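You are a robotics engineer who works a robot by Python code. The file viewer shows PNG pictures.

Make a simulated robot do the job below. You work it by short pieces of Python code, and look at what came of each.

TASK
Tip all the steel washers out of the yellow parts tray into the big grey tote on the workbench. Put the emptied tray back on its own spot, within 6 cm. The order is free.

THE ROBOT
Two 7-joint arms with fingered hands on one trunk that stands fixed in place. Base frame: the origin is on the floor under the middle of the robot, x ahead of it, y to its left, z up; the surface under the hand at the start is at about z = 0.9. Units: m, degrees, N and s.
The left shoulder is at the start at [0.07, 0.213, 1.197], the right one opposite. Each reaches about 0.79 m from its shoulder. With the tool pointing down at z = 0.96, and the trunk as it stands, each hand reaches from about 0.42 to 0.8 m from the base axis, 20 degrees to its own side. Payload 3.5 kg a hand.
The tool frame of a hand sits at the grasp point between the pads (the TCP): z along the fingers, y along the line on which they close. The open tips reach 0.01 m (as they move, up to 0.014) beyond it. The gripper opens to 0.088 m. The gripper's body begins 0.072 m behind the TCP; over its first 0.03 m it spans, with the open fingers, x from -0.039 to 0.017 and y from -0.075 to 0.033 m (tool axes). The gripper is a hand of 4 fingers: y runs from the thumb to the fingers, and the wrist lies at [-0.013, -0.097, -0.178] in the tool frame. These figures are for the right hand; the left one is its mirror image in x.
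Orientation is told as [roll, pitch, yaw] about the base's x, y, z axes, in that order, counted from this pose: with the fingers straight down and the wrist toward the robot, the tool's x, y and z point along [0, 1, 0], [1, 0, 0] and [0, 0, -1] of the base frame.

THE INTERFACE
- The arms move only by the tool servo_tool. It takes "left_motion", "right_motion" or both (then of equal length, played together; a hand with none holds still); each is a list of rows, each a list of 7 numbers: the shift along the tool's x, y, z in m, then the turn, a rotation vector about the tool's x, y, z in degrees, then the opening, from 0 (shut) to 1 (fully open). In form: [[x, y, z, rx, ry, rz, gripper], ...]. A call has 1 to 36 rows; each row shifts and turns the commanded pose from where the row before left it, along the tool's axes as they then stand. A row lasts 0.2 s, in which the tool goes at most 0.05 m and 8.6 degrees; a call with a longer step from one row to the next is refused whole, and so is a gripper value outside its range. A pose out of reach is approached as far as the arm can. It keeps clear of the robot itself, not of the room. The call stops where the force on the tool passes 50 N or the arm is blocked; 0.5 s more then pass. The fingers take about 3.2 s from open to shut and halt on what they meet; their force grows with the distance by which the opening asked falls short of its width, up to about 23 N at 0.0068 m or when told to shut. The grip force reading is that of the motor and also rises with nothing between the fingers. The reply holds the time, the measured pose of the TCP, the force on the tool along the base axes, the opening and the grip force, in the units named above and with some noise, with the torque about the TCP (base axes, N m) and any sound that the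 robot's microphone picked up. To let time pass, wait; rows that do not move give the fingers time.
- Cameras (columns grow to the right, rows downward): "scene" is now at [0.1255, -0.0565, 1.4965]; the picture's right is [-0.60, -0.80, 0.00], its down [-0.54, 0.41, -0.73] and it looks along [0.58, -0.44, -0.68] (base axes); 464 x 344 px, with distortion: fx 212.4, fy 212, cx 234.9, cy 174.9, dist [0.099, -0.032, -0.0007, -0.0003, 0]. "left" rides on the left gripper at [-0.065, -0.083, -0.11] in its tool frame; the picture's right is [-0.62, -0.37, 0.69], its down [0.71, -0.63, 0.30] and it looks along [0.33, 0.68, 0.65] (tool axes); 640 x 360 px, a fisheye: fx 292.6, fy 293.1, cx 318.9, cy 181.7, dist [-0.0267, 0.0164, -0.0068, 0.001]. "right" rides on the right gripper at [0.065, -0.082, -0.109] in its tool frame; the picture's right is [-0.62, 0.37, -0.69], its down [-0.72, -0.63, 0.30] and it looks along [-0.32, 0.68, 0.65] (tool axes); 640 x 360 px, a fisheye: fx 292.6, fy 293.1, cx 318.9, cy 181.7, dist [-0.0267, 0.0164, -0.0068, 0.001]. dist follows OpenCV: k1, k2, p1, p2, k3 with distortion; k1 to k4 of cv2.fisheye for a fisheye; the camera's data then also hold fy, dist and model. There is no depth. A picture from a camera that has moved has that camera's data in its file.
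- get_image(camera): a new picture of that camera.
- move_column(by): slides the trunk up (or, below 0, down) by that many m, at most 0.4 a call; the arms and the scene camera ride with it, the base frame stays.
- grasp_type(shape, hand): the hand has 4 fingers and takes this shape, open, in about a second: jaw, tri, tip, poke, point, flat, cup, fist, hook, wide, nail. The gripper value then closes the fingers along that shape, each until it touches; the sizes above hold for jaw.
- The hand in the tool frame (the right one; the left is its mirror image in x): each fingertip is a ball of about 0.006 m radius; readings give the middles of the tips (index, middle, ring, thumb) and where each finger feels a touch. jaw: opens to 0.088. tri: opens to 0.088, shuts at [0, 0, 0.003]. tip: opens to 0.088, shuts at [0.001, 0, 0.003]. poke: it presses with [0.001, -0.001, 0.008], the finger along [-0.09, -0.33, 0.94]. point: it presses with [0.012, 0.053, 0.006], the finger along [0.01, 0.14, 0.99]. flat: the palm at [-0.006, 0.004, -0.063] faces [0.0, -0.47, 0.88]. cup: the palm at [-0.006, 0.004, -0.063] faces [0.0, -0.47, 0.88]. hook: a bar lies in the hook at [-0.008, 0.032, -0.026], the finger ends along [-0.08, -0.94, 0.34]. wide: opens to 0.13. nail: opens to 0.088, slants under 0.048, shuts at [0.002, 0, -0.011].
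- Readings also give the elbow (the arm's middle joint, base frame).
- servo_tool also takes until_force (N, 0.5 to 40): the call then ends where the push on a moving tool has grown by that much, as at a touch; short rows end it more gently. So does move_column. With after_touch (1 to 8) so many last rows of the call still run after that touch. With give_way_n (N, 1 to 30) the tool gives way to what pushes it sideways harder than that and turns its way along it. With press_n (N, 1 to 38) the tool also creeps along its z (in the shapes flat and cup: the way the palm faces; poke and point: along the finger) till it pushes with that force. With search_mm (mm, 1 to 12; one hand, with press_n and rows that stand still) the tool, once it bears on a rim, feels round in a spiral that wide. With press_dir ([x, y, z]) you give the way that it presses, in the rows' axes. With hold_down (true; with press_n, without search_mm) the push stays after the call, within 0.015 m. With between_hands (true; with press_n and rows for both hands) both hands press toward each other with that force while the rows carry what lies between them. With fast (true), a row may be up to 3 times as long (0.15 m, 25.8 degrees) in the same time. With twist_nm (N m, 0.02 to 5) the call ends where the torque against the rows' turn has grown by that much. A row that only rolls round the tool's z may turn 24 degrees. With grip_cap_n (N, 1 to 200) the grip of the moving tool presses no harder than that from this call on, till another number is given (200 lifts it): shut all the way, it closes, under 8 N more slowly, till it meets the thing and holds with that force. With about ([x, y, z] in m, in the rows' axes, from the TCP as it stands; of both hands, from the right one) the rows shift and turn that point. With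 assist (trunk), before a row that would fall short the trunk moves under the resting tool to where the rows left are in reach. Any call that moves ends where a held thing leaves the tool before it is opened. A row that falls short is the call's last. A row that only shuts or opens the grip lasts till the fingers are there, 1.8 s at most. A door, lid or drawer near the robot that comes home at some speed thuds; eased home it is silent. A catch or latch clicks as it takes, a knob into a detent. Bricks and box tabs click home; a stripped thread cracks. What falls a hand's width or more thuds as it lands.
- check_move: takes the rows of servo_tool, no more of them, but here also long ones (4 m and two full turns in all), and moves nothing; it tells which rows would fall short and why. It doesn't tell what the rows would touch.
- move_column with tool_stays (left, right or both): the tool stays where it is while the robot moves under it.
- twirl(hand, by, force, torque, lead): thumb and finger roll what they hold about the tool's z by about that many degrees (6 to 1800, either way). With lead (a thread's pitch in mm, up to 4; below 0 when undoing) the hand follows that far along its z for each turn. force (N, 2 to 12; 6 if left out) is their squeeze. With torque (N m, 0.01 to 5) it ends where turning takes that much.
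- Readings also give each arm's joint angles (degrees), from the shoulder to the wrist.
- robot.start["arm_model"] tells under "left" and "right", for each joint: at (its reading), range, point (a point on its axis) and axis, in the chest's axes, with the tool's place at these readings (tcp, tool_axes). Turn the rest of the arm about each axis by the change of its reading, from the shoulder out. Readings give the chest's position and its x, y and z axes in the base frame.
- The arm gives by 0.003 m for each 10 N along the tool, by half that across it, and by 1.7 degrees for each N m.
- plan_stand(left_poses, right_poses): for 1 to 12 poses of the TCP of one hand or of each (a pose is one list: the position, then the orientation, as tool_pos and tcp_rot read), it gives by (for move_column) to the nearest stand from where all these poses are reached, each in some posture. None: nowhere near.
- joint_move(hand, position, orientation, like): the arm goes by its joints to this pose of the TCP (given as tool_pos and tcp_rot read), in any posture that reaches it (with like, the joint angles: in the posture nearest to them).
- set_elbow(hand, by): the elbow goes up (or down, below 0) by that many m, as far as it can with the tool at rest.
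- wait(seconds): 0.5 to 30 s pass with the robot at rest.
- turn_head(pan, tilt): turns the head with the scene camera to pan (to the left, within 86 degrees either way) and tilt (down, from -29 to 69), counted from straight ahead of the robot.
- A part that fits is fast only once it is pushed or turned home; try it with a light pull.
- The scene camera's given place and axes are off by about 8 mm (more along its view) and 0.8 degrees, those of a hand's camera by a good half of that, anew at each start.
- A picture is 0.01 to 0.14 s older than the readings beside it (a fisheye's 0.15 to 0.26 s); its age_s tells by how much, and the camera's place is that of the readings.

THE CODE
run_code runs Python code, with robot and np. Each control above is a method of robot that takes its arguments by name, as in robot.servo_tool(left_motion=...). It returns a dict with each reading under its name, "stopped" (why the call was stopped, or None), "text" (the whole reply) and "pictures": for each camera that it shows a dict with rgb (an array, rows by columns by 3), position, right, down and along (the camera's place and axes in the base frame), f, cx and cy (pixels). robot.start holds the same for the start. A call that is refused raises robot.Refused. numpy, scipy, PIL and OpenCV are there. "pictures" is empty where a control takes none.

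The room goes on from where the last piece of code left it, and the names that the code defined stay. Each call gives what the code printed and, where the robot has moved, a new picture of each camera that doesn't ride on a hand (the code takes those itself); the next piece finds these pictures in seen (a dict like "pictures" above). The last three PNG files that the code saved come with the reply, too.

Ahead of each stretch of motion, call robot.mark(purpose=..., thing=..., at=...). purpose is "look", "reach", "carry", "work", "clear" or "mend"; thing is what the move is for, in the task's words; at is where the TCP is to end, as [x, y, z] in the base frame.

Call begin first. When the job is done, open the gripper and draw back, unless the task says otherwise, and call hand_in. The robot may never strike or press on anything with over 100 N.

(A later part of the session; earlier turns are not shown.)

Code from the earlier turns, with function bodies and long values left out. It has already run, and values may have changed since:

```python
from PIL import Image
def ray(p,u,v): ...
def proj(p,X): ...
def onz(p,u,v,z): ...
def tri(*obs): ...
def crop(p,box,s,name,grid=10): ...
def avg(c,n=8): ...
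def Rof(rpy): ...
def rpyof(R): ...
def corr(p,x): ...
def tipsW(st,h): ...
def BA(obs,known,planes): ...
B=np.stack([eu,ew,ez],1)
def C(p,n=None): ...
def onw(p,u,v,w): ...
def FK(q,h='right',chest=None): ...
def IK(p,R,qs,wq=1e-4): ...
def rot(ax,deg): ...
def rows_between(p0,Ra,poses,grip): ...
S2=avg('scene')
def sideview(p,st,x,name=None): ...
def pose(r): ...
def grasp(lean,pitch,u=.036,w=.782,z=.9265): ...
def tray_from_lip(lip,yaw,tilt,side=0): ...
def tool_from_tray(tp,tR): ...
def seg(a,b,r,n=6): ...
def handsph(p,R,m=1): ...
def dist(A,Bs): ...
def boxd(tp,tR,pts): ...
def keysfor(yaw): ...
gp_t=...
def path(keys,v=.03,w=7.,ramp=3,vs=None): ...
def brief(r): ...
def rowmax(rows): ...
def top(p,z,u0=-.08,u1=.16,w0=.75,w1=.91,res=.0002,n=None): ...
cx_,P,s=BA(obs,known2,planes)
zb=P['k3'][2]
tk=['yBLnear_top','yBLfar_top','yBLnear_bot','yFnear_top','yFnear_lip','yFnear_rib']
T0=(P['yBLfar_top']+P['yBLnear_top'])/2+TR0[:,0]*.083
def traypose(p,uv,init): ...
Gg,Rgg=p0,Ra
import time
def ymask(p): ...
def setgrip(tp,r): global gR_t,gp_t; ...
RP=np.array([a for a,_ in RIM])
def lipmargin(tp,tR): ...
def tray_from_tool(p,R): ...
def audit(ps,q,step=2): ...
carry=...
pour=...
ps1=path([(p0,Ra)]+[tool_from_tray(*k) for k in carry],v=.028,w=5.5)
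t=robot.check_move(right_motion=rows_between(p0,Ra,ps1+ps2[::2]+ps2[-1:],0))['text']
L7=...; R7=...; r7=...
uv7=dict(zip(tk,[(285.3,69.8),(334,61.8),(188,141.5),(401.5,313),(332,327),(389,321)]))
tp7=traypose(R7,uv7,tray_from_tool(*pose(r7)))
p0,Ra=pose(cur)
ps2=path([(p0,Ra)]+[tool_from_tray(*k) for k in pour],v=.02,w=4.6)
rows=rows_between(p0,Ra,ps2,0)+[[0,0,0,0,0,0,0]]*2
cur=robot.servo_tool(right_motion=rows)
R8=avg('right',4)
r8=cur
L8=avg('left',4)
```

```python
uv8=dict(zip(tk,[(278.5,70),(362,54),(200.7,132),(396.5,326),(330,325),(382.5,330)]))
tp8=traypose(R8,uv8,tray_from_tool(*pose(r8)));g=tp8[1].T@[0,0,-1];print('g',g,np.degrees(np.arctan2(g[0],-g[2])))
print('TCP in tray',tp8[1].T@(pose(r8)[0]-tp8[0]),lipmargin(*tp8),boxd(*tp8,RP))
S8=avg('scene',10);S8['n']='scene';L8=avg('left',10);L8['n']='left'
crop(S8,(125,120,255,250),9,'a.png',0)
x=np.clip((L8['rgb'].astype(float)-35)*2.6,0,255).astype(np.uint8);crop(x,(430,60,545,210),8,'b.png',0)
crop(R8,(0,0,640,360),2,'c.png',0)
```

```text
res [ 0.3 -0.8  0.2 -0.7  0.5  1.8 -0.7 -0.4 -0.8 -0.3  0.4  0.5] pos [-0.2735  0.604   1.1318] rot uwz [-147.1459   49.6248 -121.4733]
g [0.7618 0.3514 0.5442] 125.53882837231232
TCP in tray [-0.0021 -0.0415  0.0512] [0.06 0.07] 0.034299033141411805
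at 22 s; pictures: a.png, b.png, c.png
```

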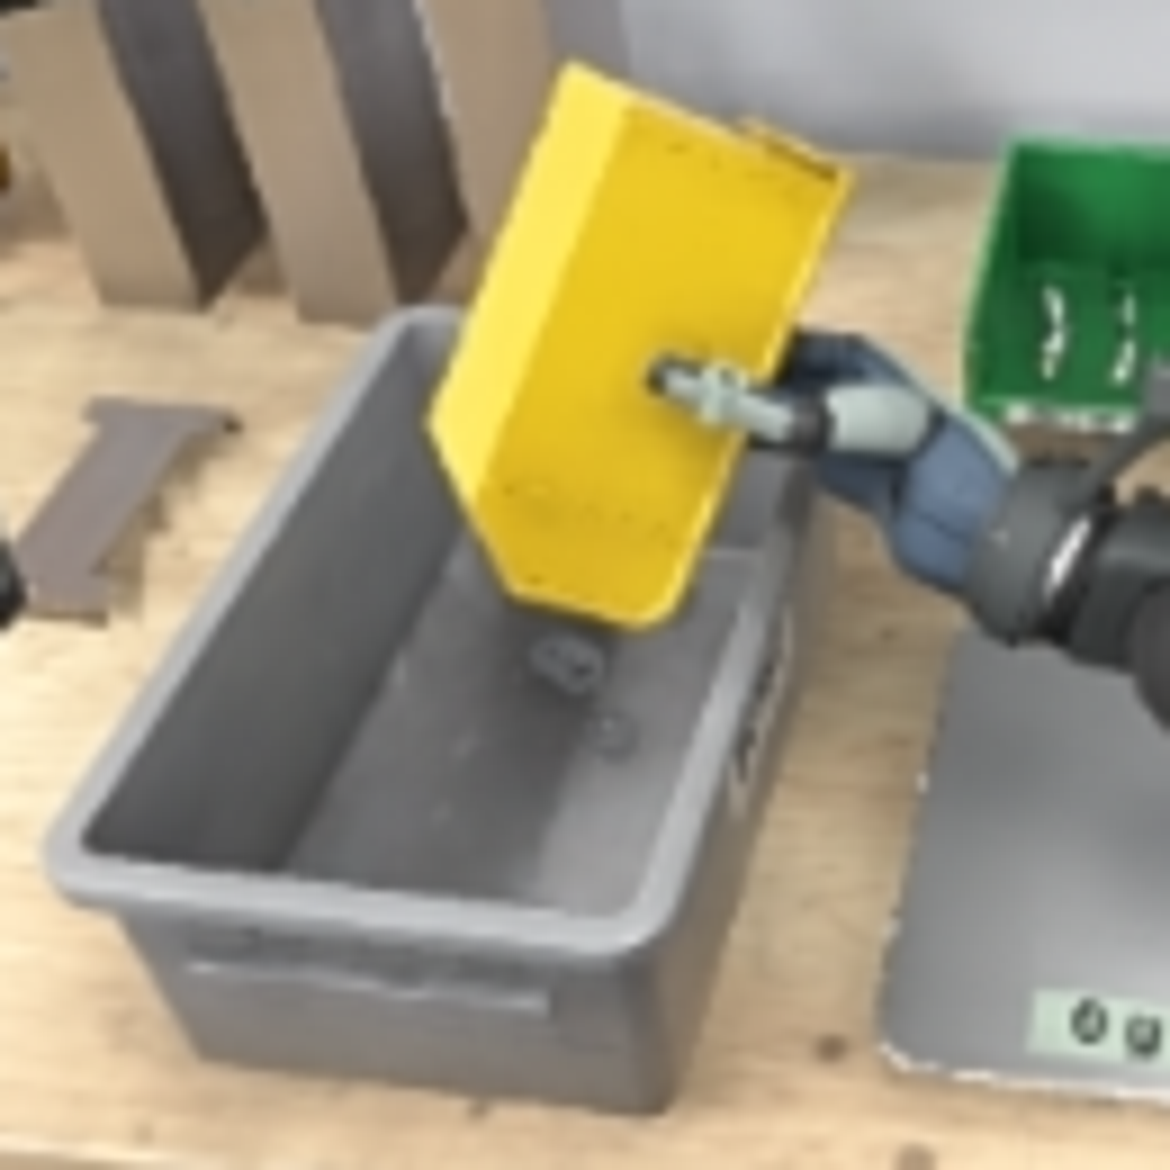

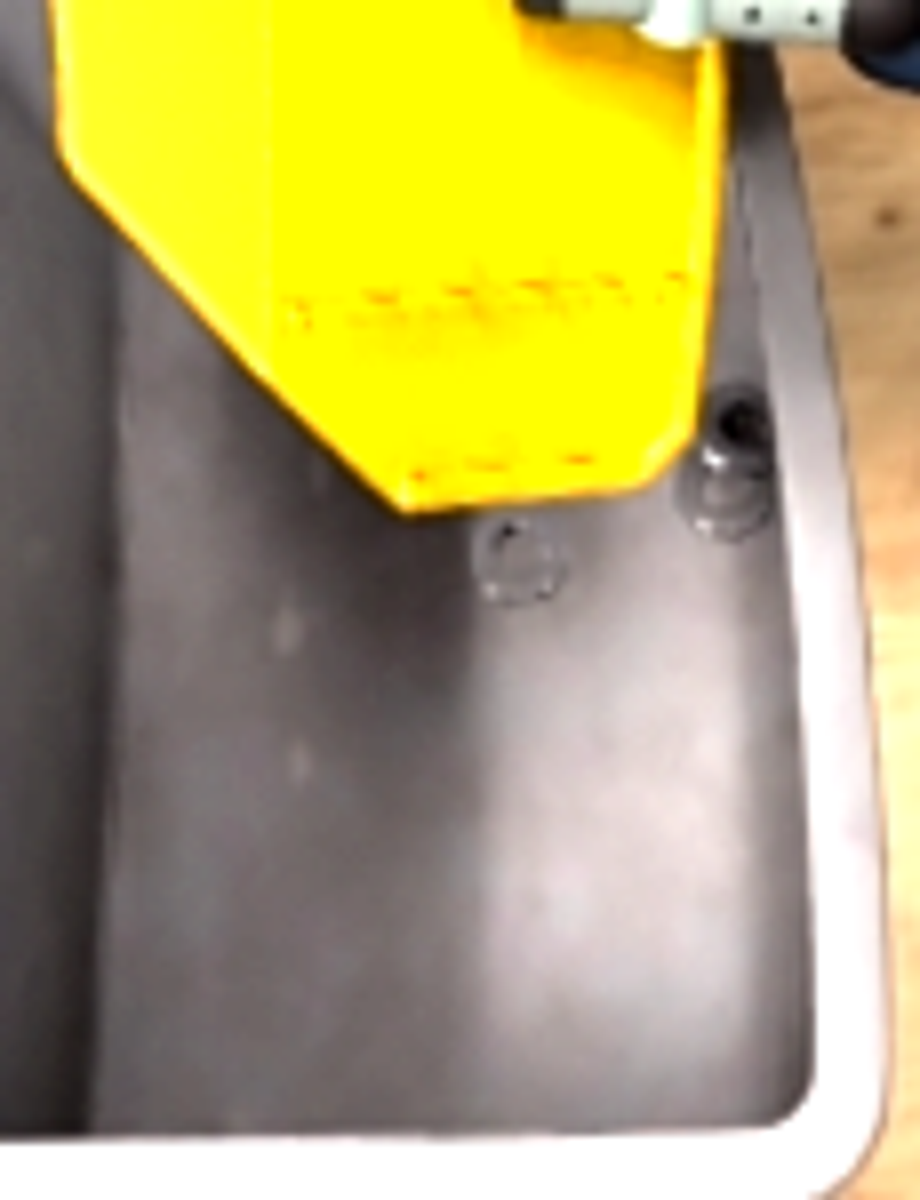

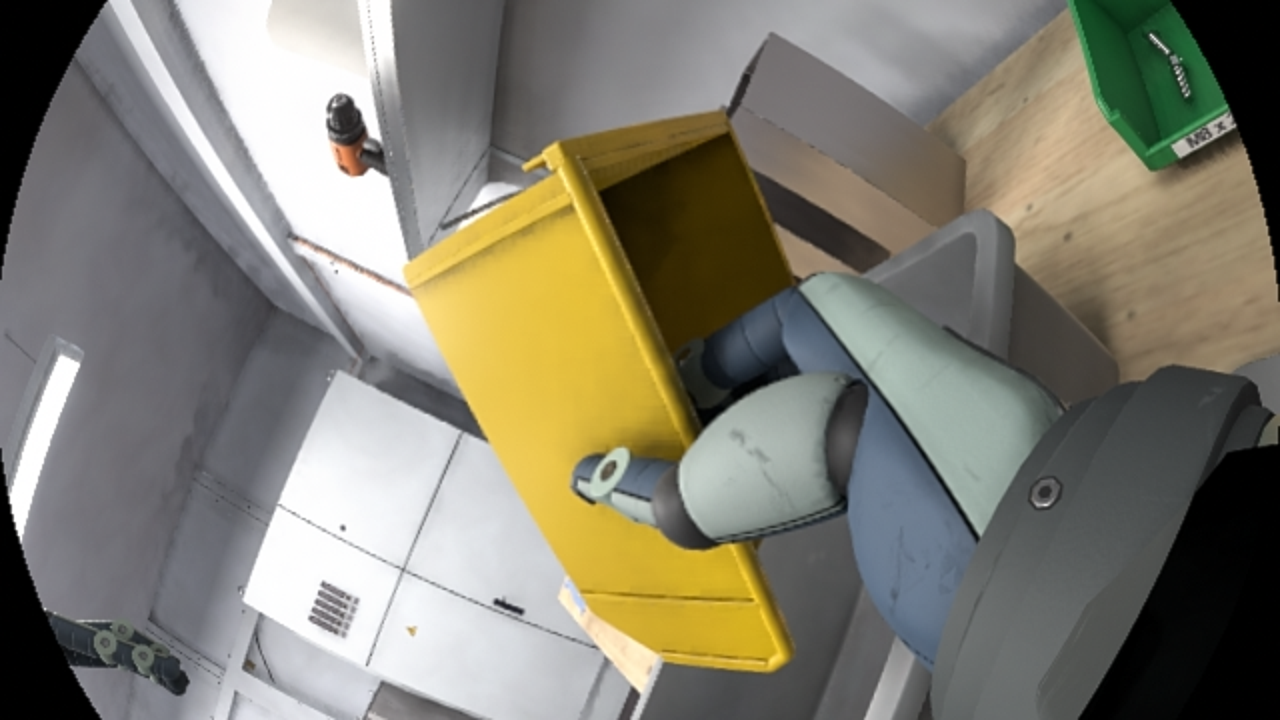

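```python
p0,Ra=pose(cur)
back=[tool_from_tray(*tray_from_lip(B@[-.278,.59,1.058],50,78,6)),(pose(r7)[0]+[0,0,.004],pose(r7)[1])]
ps3=path([(p0,Ra)]+back,v=.025,w=6.8)
audit(ps3,np.array(cur['right_joint angles']),3);setgrip(tp8,r8);audit(ps3,np.array(cur['right_joint angles']),3);setgrip(tp7,r7)
rows=rows_between(p0,Ra,ps3,0);print(rowmax(rows))
t=robot.check_move(right_motion=rows)['text'];print(t)
if t.startswith('every row'):
    robot.mark(purpose='carry',thing='emptied yellow parts tray',at=[float(x) for x in Gg])
    cur=robot.servo_tool(right_motion=rows);brief(cur)
    time.sleep(.3)
    R9=avg('right',4);R9['n']='right';r9=cur;L9=avg('left',8);L9['n']='left'
    crop(R9,(100,0,440,360),4,'b.png',20)
    x=np.clip((L9['rgb'].astype(float)-35)*2.2,0,255).astype(np.uint8);crop(x,(430,60,545,210),8,'a.png',0)
```

```text
0 tilt 125 side 11 [113.  57.  13. 100. -70.   8.  23.] 0.0 wr [ 0.41 -0.38  1.06] left 0.270 rim-hand 0.041 rim-tray 0.033 [0.06  0.055]
3 tilt 109 side 9 [126.  53.   4.  99. -61.   2.  19.] 0.0 wr [ 0.43 -0.38  1.11] left 0.236 rim-hand 0.073 rim-tray 0.039 [0.061 0.051]
6 tilt 90 side 7 [136.  45.  -3.  97. -54.  -5.  14.] 0.0 wr [ 0.45 -0.38  1.16] left 0.199 rim-hand 0.106 rim-tray 0.037 [0.057 0.052]
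9 tilt 71 side 5 [143.  36.  -8.  96. -49.  -9.   8.] 0.0 wr [ 0.46 -0.37  1.21] left 0.171 rim-hand 0.130 rim-tray 0.040 [0.046 0.059]
12 tilt 52 side 4 [147.  26. -12.  96. -45. -11.  -1.] 0.0 wr [ 0.47 -0.35  1.25] left 0.149 rim-hand 0.147 rim-tray 0.049 [0.036 0.066]
15 tilt 33 side 2 [149.  16. -16.  98. -42.  -9. -11.] 0.0 wr [ 0.47 -0.32  1.27] left 0.127 rim-hand 0.154 rim-tray 0.042 [0.03  0.057]
17 tilt 26 side 2 [150.  12. -17.  99. -40.  -7. -15.] 0.0 wr [ 0.47 -0.31  1.27] left 0.112 rim-hand 0.153 rim-tray 0.040 [0.028 0.052]
0 tilt 123 side 20 [113.  57.  13. 100. -70.   8.  23.] 0.0 wr [ 0.41 -0.38  1.06] left 0.270 rim-hand 0.041 rim-tray 0.035 [0.06 0.07]
3 tilt 107 side 15 [126.  53.   4.  99. -61.   2.  19.] 0.0 wr [ 0.43 -0.38  1.11] left 0.236 rim-hand 0.073 rim-tray 0.041 [0.062 0.066]
6 tilt 89 side 9 [136.  45.  -3.  97. -54.  -5.  14.] 0.0 wr [ 0.45 -0.38  1.16] left 0.199 rim-hand 0.106 rim-tray 0.044 [0.058 0.066]
9 tilt 71 side 3 [143.  36.  -8.  96. -49.  -9.   8.] 0.0 wr [ 0.46 -0.37  1.21] left 0.171 rim-hand 0.130 rim-tray 0.051 [0.047 0.073]
12 tilt 53 side -3 [147.  26. -12.  96. -45. -11.  -1.] 0.0 wr [ 0.47 -0.35  1.25] left 0.149 rim-hand 0.147 rim-tray 0.055 [0.037 0.065]
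15 tilt 34 side -8 [149.  16. -16.  98. -42.  -9. -11.] 0.0 wr [ 0.47 -0.32  1.27] left 0.127 rim-hand 0.154 rim-tray 0.046 [0.03  0.051]
17 tilt 28 side -9 [150.  12. -17.  99. -40.  -7. -15.] 0.0 wr [ 0.47 -0.31  1.27] left 0.112 rim-hand 0.153 rim-tray 0.044 [0.028 0.047]
(18, np.float64(0.01), np.float64(6.56))
every row is in reach
right fingertips at the last pose, as now bent (base frame): [[0.583, -0.206, 1.132], [0.586, -0.216, 1.129], [0.589, -0.233, 1.128], [0.575, -0.213, 1.129]]
stopped None t 25.6 bench [-0.2611  0.5628  1.1323] rot [15.3, -15.5, 17.7]
  right_wrist_force: [1.0, -0.5, -0.3]
  right_wrist_torque: [-0.01, 0.02, 0.06]
  right_finger_gap: 0.0
  right_grasp_force: 22.7
  right_shape: wide
  right_fingertips: [[0.0052, 0.0043, 0.0031], [-0.0089, 0.0024, 0.0018], [-0.0227, -0.0003, -0.0011], [0.0011, -0.0062, 0.0022]]
  right_touch: [[0.0061, 0.0009, 0.0028], [-0.0094, -0.0014, 0.0015], [-0.022, -0.004, -0.0014], [-0.0005, -0.0027, 0.0026]]
  right_joint angles: [151.4, 14.3, -13.4, 101.1, -35.4, -7.5, -17.2]
  right_elbow: [0.2303, -0.2946, 1.4301]
  right joints allow a turn about the tool's z of: [70.0, -70.0]
  trunk travel left (down, up): [-0.76, 0.08]
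at 26 s; pictures: scene, b.png, a.png
```

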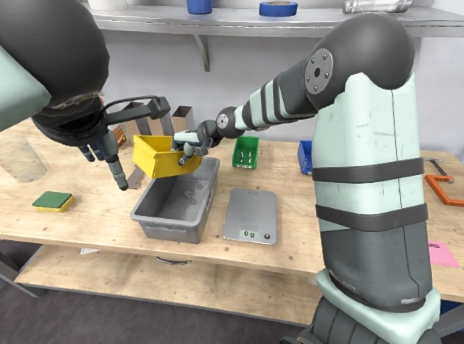

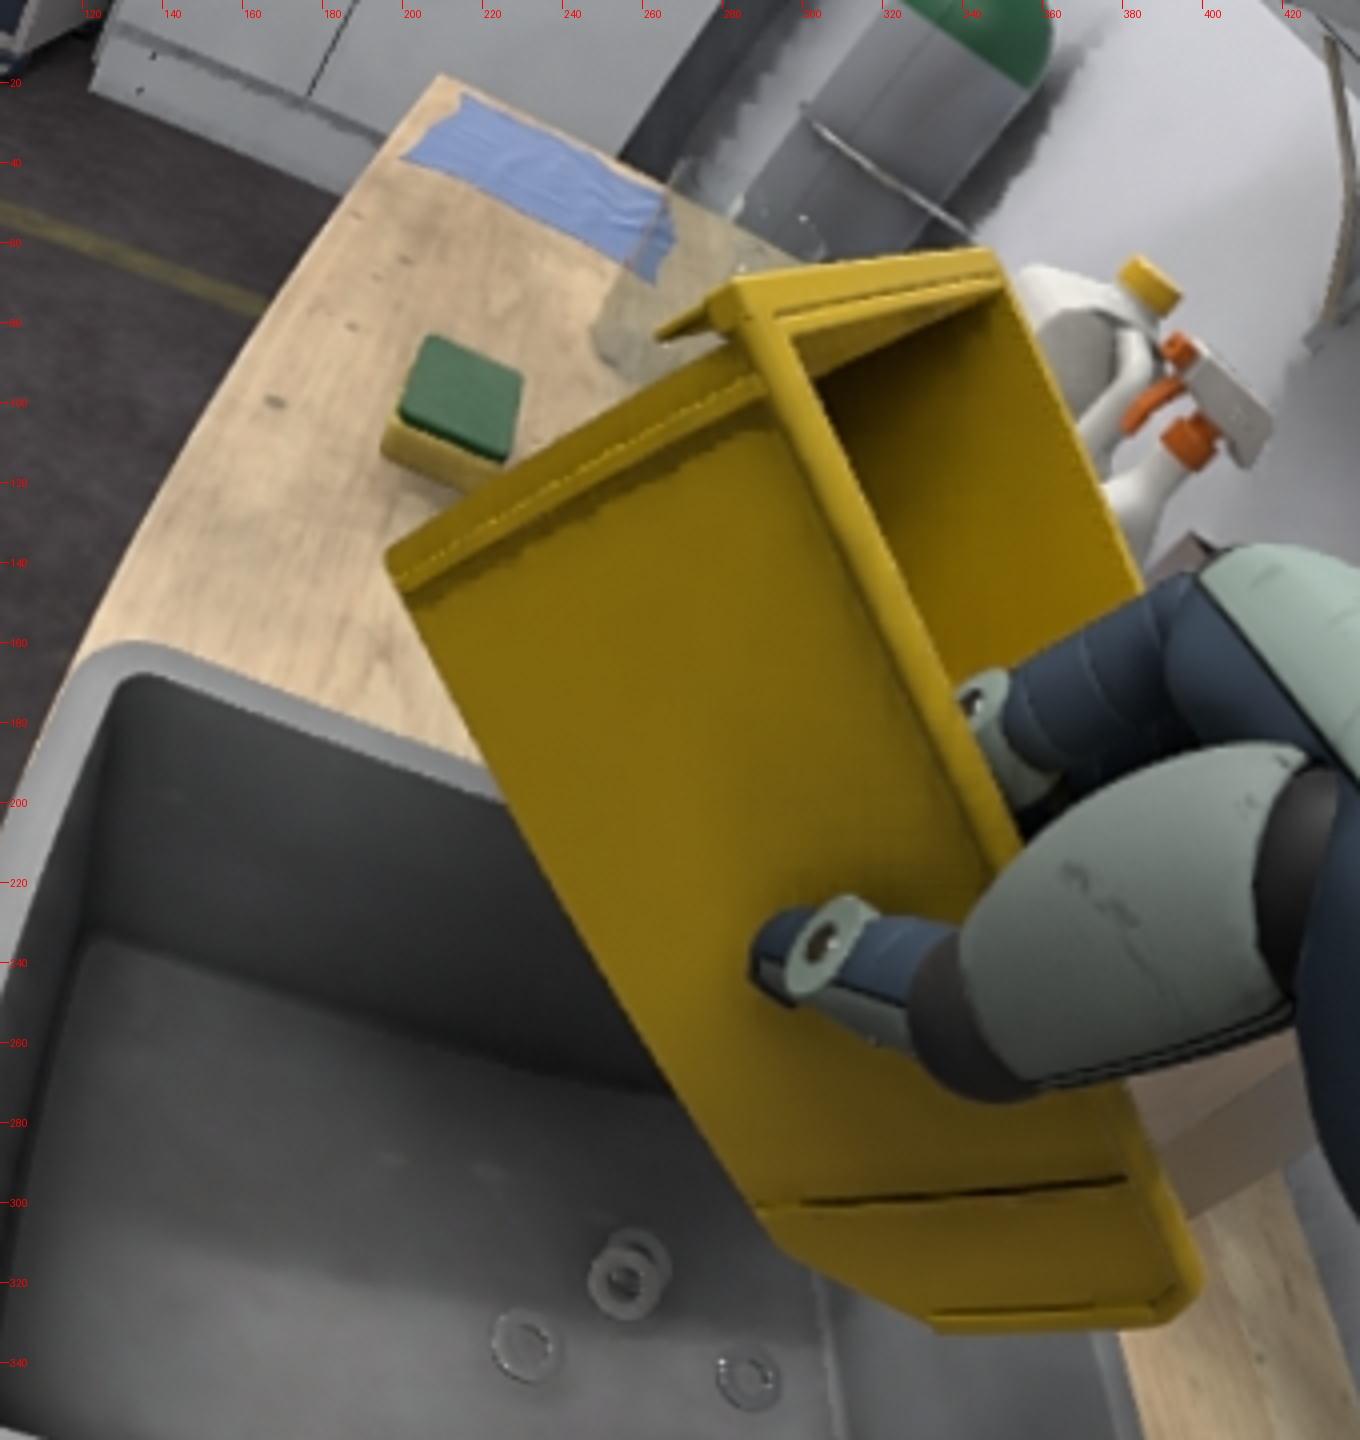

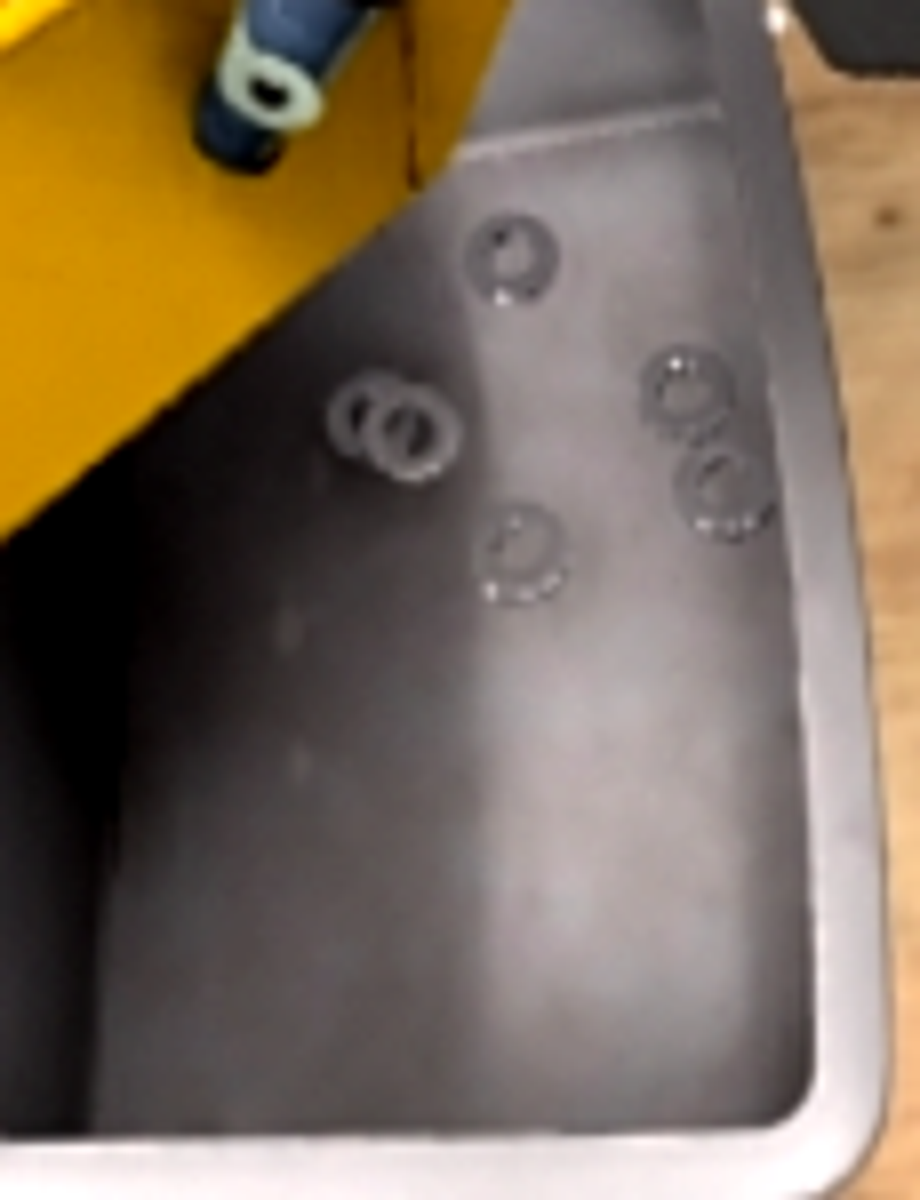

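```python
uv9=dict(zip(tk,[(282.5,69),(347.3,61),(195,137.5),(400,319),(332,327),(386.5,326)]))
tp9=traypose(R9,uv9,tray_from_tool(*pose(r9)));setgrip(tp9,r9);print(gp_t)
Image.fromarray(np.vstack([top(S2,.974,-.1,.26,.76,.99,.0004),top(S8,.974,-.1,.26,.76,.99,.0004)])).save('a.png')
p0,Ra=pose(cur)
home=[tray_from_lip(B@[-.08,.725,1.097],40,10,0),tray_from_lip(B@[.06,.775,1.075],18,2,0),(B@[.045,.79,.988],B)]
ps4=path([(p0,Ra)]+[tool_from_tray(*k) for k in home],v=.03,w=6.)
audit(ps4,np.array(cur['right_joint angles']),2)
rows=rows_between(p0,Ra,ps4,0);print(rowmax(rows))
t=robot.check_move(right_motion=rows)['text'];print(t)
clear=min(boxd(*tray_from_tool(*k),RP) for k in ps4);print(clear)
if t.startswith('every row') and clear>.02:
    robot.mark(purpose='carry',thing='emptied yellow parts tray',at=[float(x) for x in tool_from_tray(T0,B)[0]])
    cur=robot.servo_tool(right_motion=rows);brief(cur)
    time.sleep(.3)
    R10=avg('right',4);R10['n']='right';r10=cur;S10=avg('scene',6);S10['n']='scene'
    crop(R10,(100,0,440,360),4,'b.png',20)
```

```text
res [ 0.1 -0.8  0.3 -0.5  0.5  1.7 -0.2 -0.1 -1.3  0.1  0.5 -0.3] pos [-0.3106  0.5744  1.0871] rot uwz [ 3.1768 25.704  55.3161]
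[-0.0028 -0.0445  0.0514]
0 tilt 25 side -3 [151.  15. -15. 100. -35.  -8. -18.] 0.0 wr [ 0.46 -0.32  1.27] left 0.122 rim-hand 0.151 rim-tray 0.036 [0.017 0.041]
2 tilt 19 side -2 [155.  14. -21. 103. -34.  -9. -22.] 0.0 wr [ 0.44 -0.34  1.28] left 0.137 rim-hand 0.145 rim-tray 0.037 [-0.035  0.016]
4 tilt 14 side -1 [158.  14. -27. 106. -31.  -9. -24.] 0.0 wr [ 0.42 -0.37  1.29] left 0.152 rim-hand 0.148 rim-tray 0.044 [-0.096 -0.033]
6 tilt 9 side 0 [159.  13. -33. 106. -28.  -8. -26.] 0.0 wr [ 0.41 -0.4   1.29] left 0.155 rim-hand 0.160 rim-tray 0.061 [-0.156 -0.1  ]
8 tilt 5 side 0 [157.  13. -37. 106. -23.  -5. -24.] 0.0 wr [ 0.39 -0.43  1.28] left 0.155 rim-hand 0.174 rim-tray 0.054 [-0.216 -0.173]
10 tilt 2 side -0 [153.  14. -39. 104. -17.  -1. -19.] 0.0 wr [ 0.39 -0.45  1.26] left 0.156 rim-hand 0.189 rim-tray 0.077 [-0.268 -0.241]
12 tilt 0 side -0 [147.  16. -39. 101.  -9.   3. -10.] 0.0 wr [ 0.4  -0.47  1.22] left 0.152 rim-hand 0.185 rim-tray 0.124 [-0.308 -0.298]
14 tilt 0 side -0 [142.  18. -37.  98.  -5.   4.  -4.] 0.0 wr [ 0.41 -0.48  1.2 ] left 0.146 rim-hand 0.173 rim-tray 0.140 [-0.323 -0.323]
(15, np.float64(0.0309), np.float64(5.96))
every row is in reach
right fingertips at the last pose, as now bent (base frame): [[0.503, -0.555, 1.036], [0.494, -0.565, 1.038], [0.485, -0.575, 1.044], [0.492, -0.553, 1.036]]
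0.03272423171011777
stopped None t 29.1 bench [0.0421 0.7434 1.0407] rot [-9.8, -7.6, -31.7]
  right_wrist_force: [0.2, 0.5, -0.7]
  right_wrist_torque: [0.07, 0.04, -0.04]
  right_finger_gap: 0.0
  right_grasp_force: 23.4
  right_shape: wide
  right_fingertips: [[0.0052, 0.0043, 0.0031], [-0.0091, 0.0022, 0.0035], [-0.0227, -0.0003, -0.0011], [0.0011, -0.0062, 0.0022]]
  right_touch: [[0.0061, 0.0016, 0.0038], [-0.0083, -0.0009, 0.0028], [-0.0223, -0.0033, -0.0014], [-0.0009, -0.0025, 0.0024]]
  right_joint angles: [143.6, 16.9, -37.6, 100.3, -4.9, 4.8, -4.6]
  right_elbow: [0.254, -0.317, 1.4054]
  right joints allow a turn about the tool's z of: [140.0, -120.0]
  trunk travel left (down, up): [-0.76, 0.08]
at 29 s; pictures: scene, a.png, b.png
```

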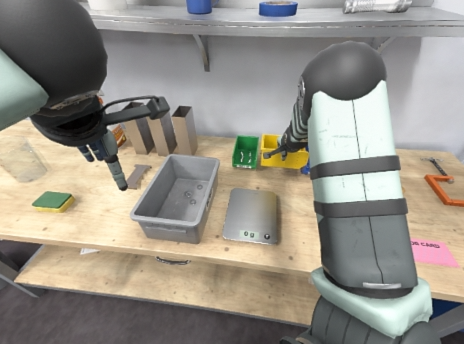

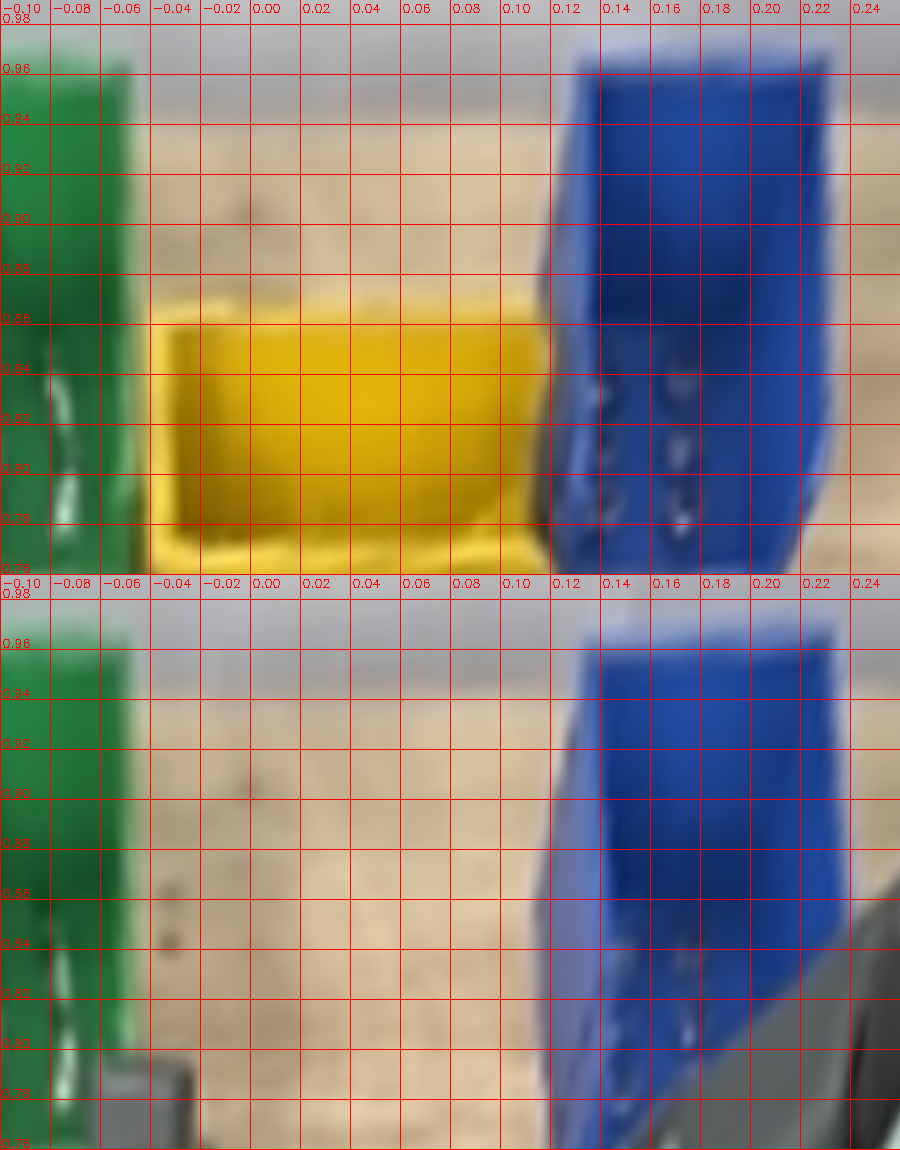

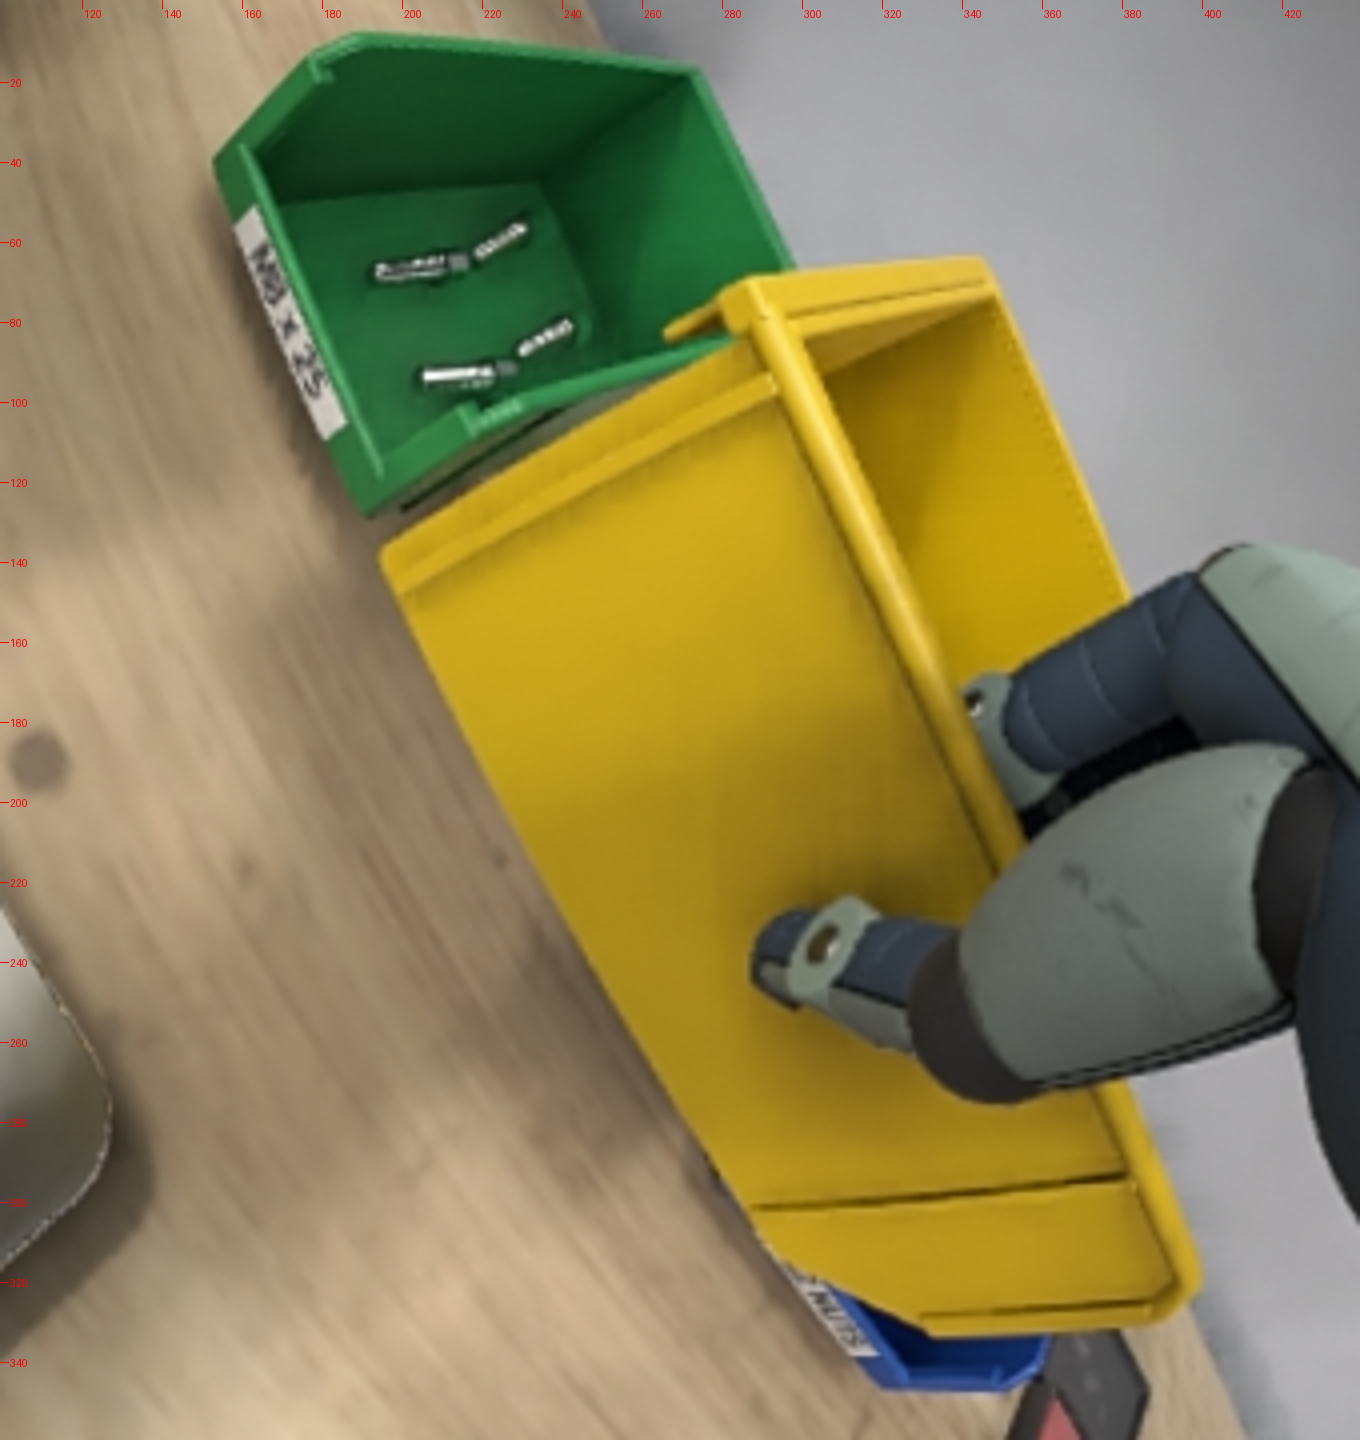

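```python
uv10=dict(zip(tk,[(286,68.7),(344.7,63.2),(193.7,136.5),(399.3,320),(329.5,328),(385.7,324.5)]))
tp10=traypose(R10,uv10,tray_from_tool(*pose(r10)));setgrip(tp10,r10);print(gp_t)
print('check knot',proj(C(R10),P['k3']),'seen',(109.2,189.5))
p0,Ra=pose(cur)
ps5=path([(p0,Ra)]+[tool_from_tray(B@x,B) for x in ([.0445,.803,.95],[.0445,.813,.902])],vs=[.016,.012],w=1.5)
rows=rows_between(p0,Ra,ps5,0);print(rowmax(rows))
robot.mark(purpose='carry',thing='emptied yellow parts tray',at=[float(x) for x in tool_from_tray(B@[.0445,.813,zb],B)[0]])
cur=robot.servo_tool(right_motion=rows);brief(cur)
if cur['stopped'] is None and np.linalg.norm(cur['right_wrist_force'])<3.5:
    p0,Ra=pose(cur)
    rows=rows_between(p0,Ra,[(p0-[0,0,.0018*i],Ra) for i in range(1,7)],0)
    cur=robot.servo_tool(right_motion=rows,until_force=2.5);brief(cur)
time.sleep(.3)
R11=avg('right',4);R11['n']='right';r11=cur
crop(R11,(100,0,440,360),4,'b.png',20)
```

```text
res [ 0.2 -1.2  0.6 -0.5  0.4  2.1 -0.6 -1.5 -0.7  0.1  0.1  1.1] pos [0.0446 0.786  0.9881] rot uwz [-2.324   0.7279 -0.2513]
[-0.003  -0.0448  0.0508]
check knot [[111.4014 189.0976]] seen (109.2, 189.5)
(9, np.float64(0.0154), np.float64(0.95))
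stopped None t 31.1 bench [0.0408 0.7712 0.9512] rot [-10.8, -9.8, -31.2]
  right_wrist_force: [0.1, 0.6, -0.6]
  right_wrist_torque: [0.03, 0.01, -0.05]
  right_finger_gap: 0.0
  right_grasp_force: 23.3
  right_shape: wide
  right_fingertips: [[0.0052, 0.0043, 0.0031], [-0.0095, 0.0019, 0.0032], [-0.0217, 0.0002, -0.0009], [0.0011, -0.0062, 0.0022]]
  right_touch: [[0.0051, 0.0013, 0.003], [-0.0093, -0.0018, 0.0032], [-0.0212, -0.0028, -0.0019], [0.0001, -0.0033, 0.0021]]
  right_joint angles: [127.7, 23.3, -31.5, 92.3, -3.7, 15.1, -2.4]
  right_elbow: [0.2954, -0.3464, 1.3402]
  right joints allow a turn about the tool's z of: [110.0, -80.0]
  trunk travel left (down, up): [-0.76, 0.08]
stopped stopped in row 6 (right hand): the force on the tool changed by as much as was asked; the commanded pose now lies on the row's line, as far along as the tool got t 33.0 bench [0.0416 0.7684 0.9439] rot [-10.8, -9.7, -31.1]
  right_wrist_force: [0.1, 0.4, 0.0]
  right_wrist_torque: [0.05, 0.0, -0.03]
  right_finger_gap: 0.0
  right_grasp_force: 23.0
  right_shape: wide
  right_fingertips: [[0.0052, 0.0043, 0.0031], [-0.0095, 0.0019, 0.0032], [-0.0217, 0.0002, -0.0009], [0.0011, -0.0062, 0.0022]]
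  right_touch: [[0.0058, 0.0028, 0.0029], [-0.0091, -0.0019, 0.0035], [-0.0213, -0.0026, -0.0022], [0.0, -0.0032, 0.0015]]
  right_joint angles: [126.5, 23.7, -31.0, 91.9, -3.6, 15.7, -2.3]
  right_elbow: [0.2965, -0.3444, 1.3344]
  right joints allow a turn about the tool's z of: [110.0, -80.0]
  trunk travel left (down, up): [-0.76, 0.08]
  stopped in row 6 (right hand): the force on the tool changed by as much as was asked; the commanded pose now lies on the row's line, as far along as the tool got
at 33 s; pictures: scene, b.png
```

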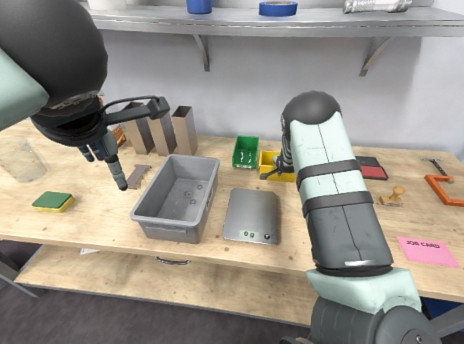

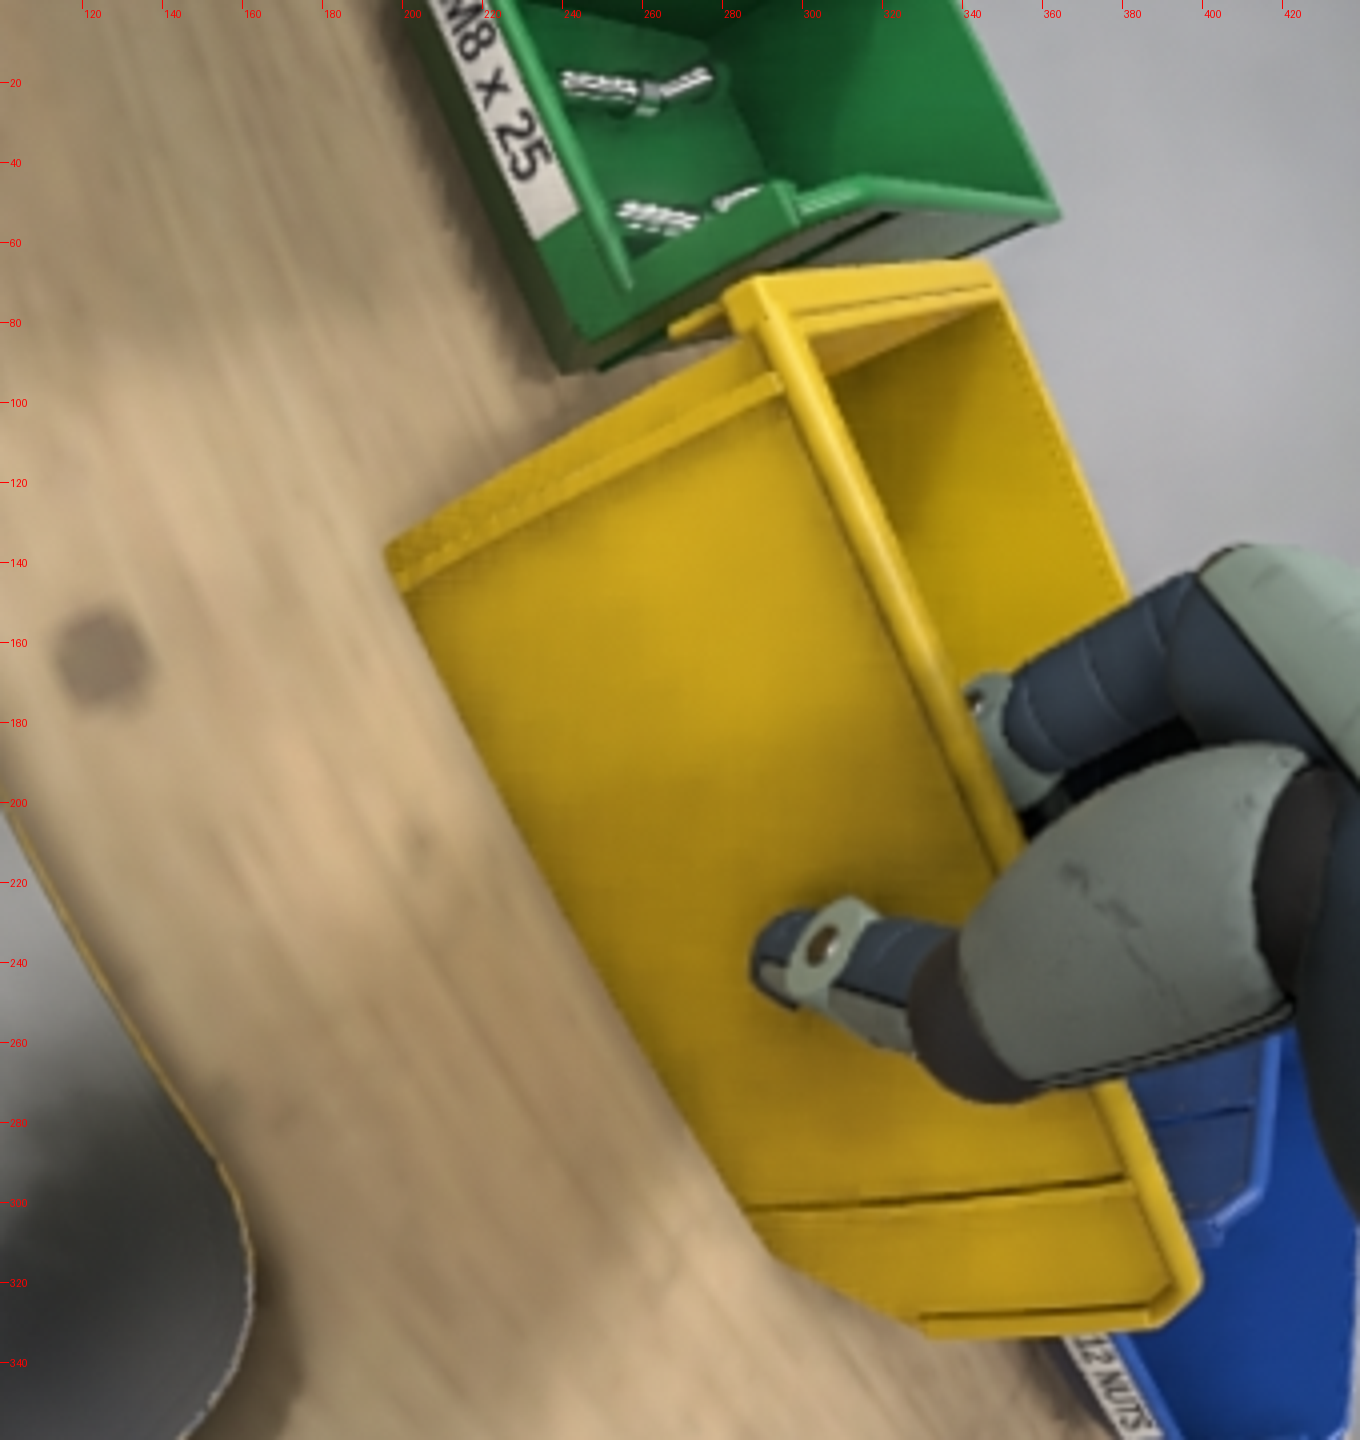

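```python
p0,Ra=pose(cur)
end=p0+B@[0,-.015,.22]
ps6=path([(p0,Ra),(p0+[0,0,.06],Ra),(end,Ra)],vs=[.018,.03])
gs=[float(np.clip(.36+(p[2]-p0[2]-.055)/.16*.64,.36,1)) for p,_ in ps6];gs[-1]=1.
rows=[[0,0,0,0,0,0,.36]]+rows_between(p0,Ra,ps6,gs);print(rowmax(rows),robot.check_move(right_motion=rows)['text'])
robot.mark(purpose='clear',thing='yellow parts tray',at=[float(x) for x in end])
cur=robot.servo_tool(right_motion=rows);brief(cur)
time.sleep(.3)
R12=avg('right',6);R12['n']='right';L12=avg('left',6);L12['n']='left';S12=avg('scene',6);S12['n']='scene'
crop(R12,(20,60,320,360),4,'b.png',20);crop(L12,(380,0,640,260),4,'a.png',0);crop(S12,(0,0,464,344),3,'c.png',0)
print([proj(C(R12),P[k])[0].round(1) for k in tk])
```

```text
(12, np.float64(0.0325), np.float64(0.0)) every row is in reach
right fingertips at the last pose, as now bent (base frame): [[0.511, -0.561, 1.159], [0.501, -0.572, 1.162], [0.493, -0.58, 1.168], [0.5, -0.559, 1.159]]
stopped None t 37.3 bench [0.0397 0.7554 1.1645] rot [-10.8, -9.8, -31.1]
  right_wrist_force: [0.1, 0.5, 0.6]
  right_wrist_torque: [0.03, -0.04, -0.01]
  right_finger_gap: 0.0927
  right_grasp_force: 0.1
  right_shape: wide
  right_fingertips: [[0.004, 0.0503, 0.0025], [-0.0092, 0.0524, 0.0017], [-0.0229, 0.0526, -0.0017], [-0.0003, -0.0528, 0.0002]]
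  right_joint angles: [154.4, 11.2, -41.0, 93.5, -4.9, -11.7, -6.0]
  right_elbow: [0.2118, -0.2888, 1.4476]
  right joints allow a turn about the tool's z of: [120.0, -80.0]
  trunk travel left (down, up): [-0.76, 0.08]
[array([119.9, 180.3]), array([187.1, 147.8]), array([105.3, 201.1]), array([199.5, 306.5]), array([177.5, 307.9]), array([196.2, 309.9])]
at 38 s; pictures: scene, b.png, a.png, c.png
```

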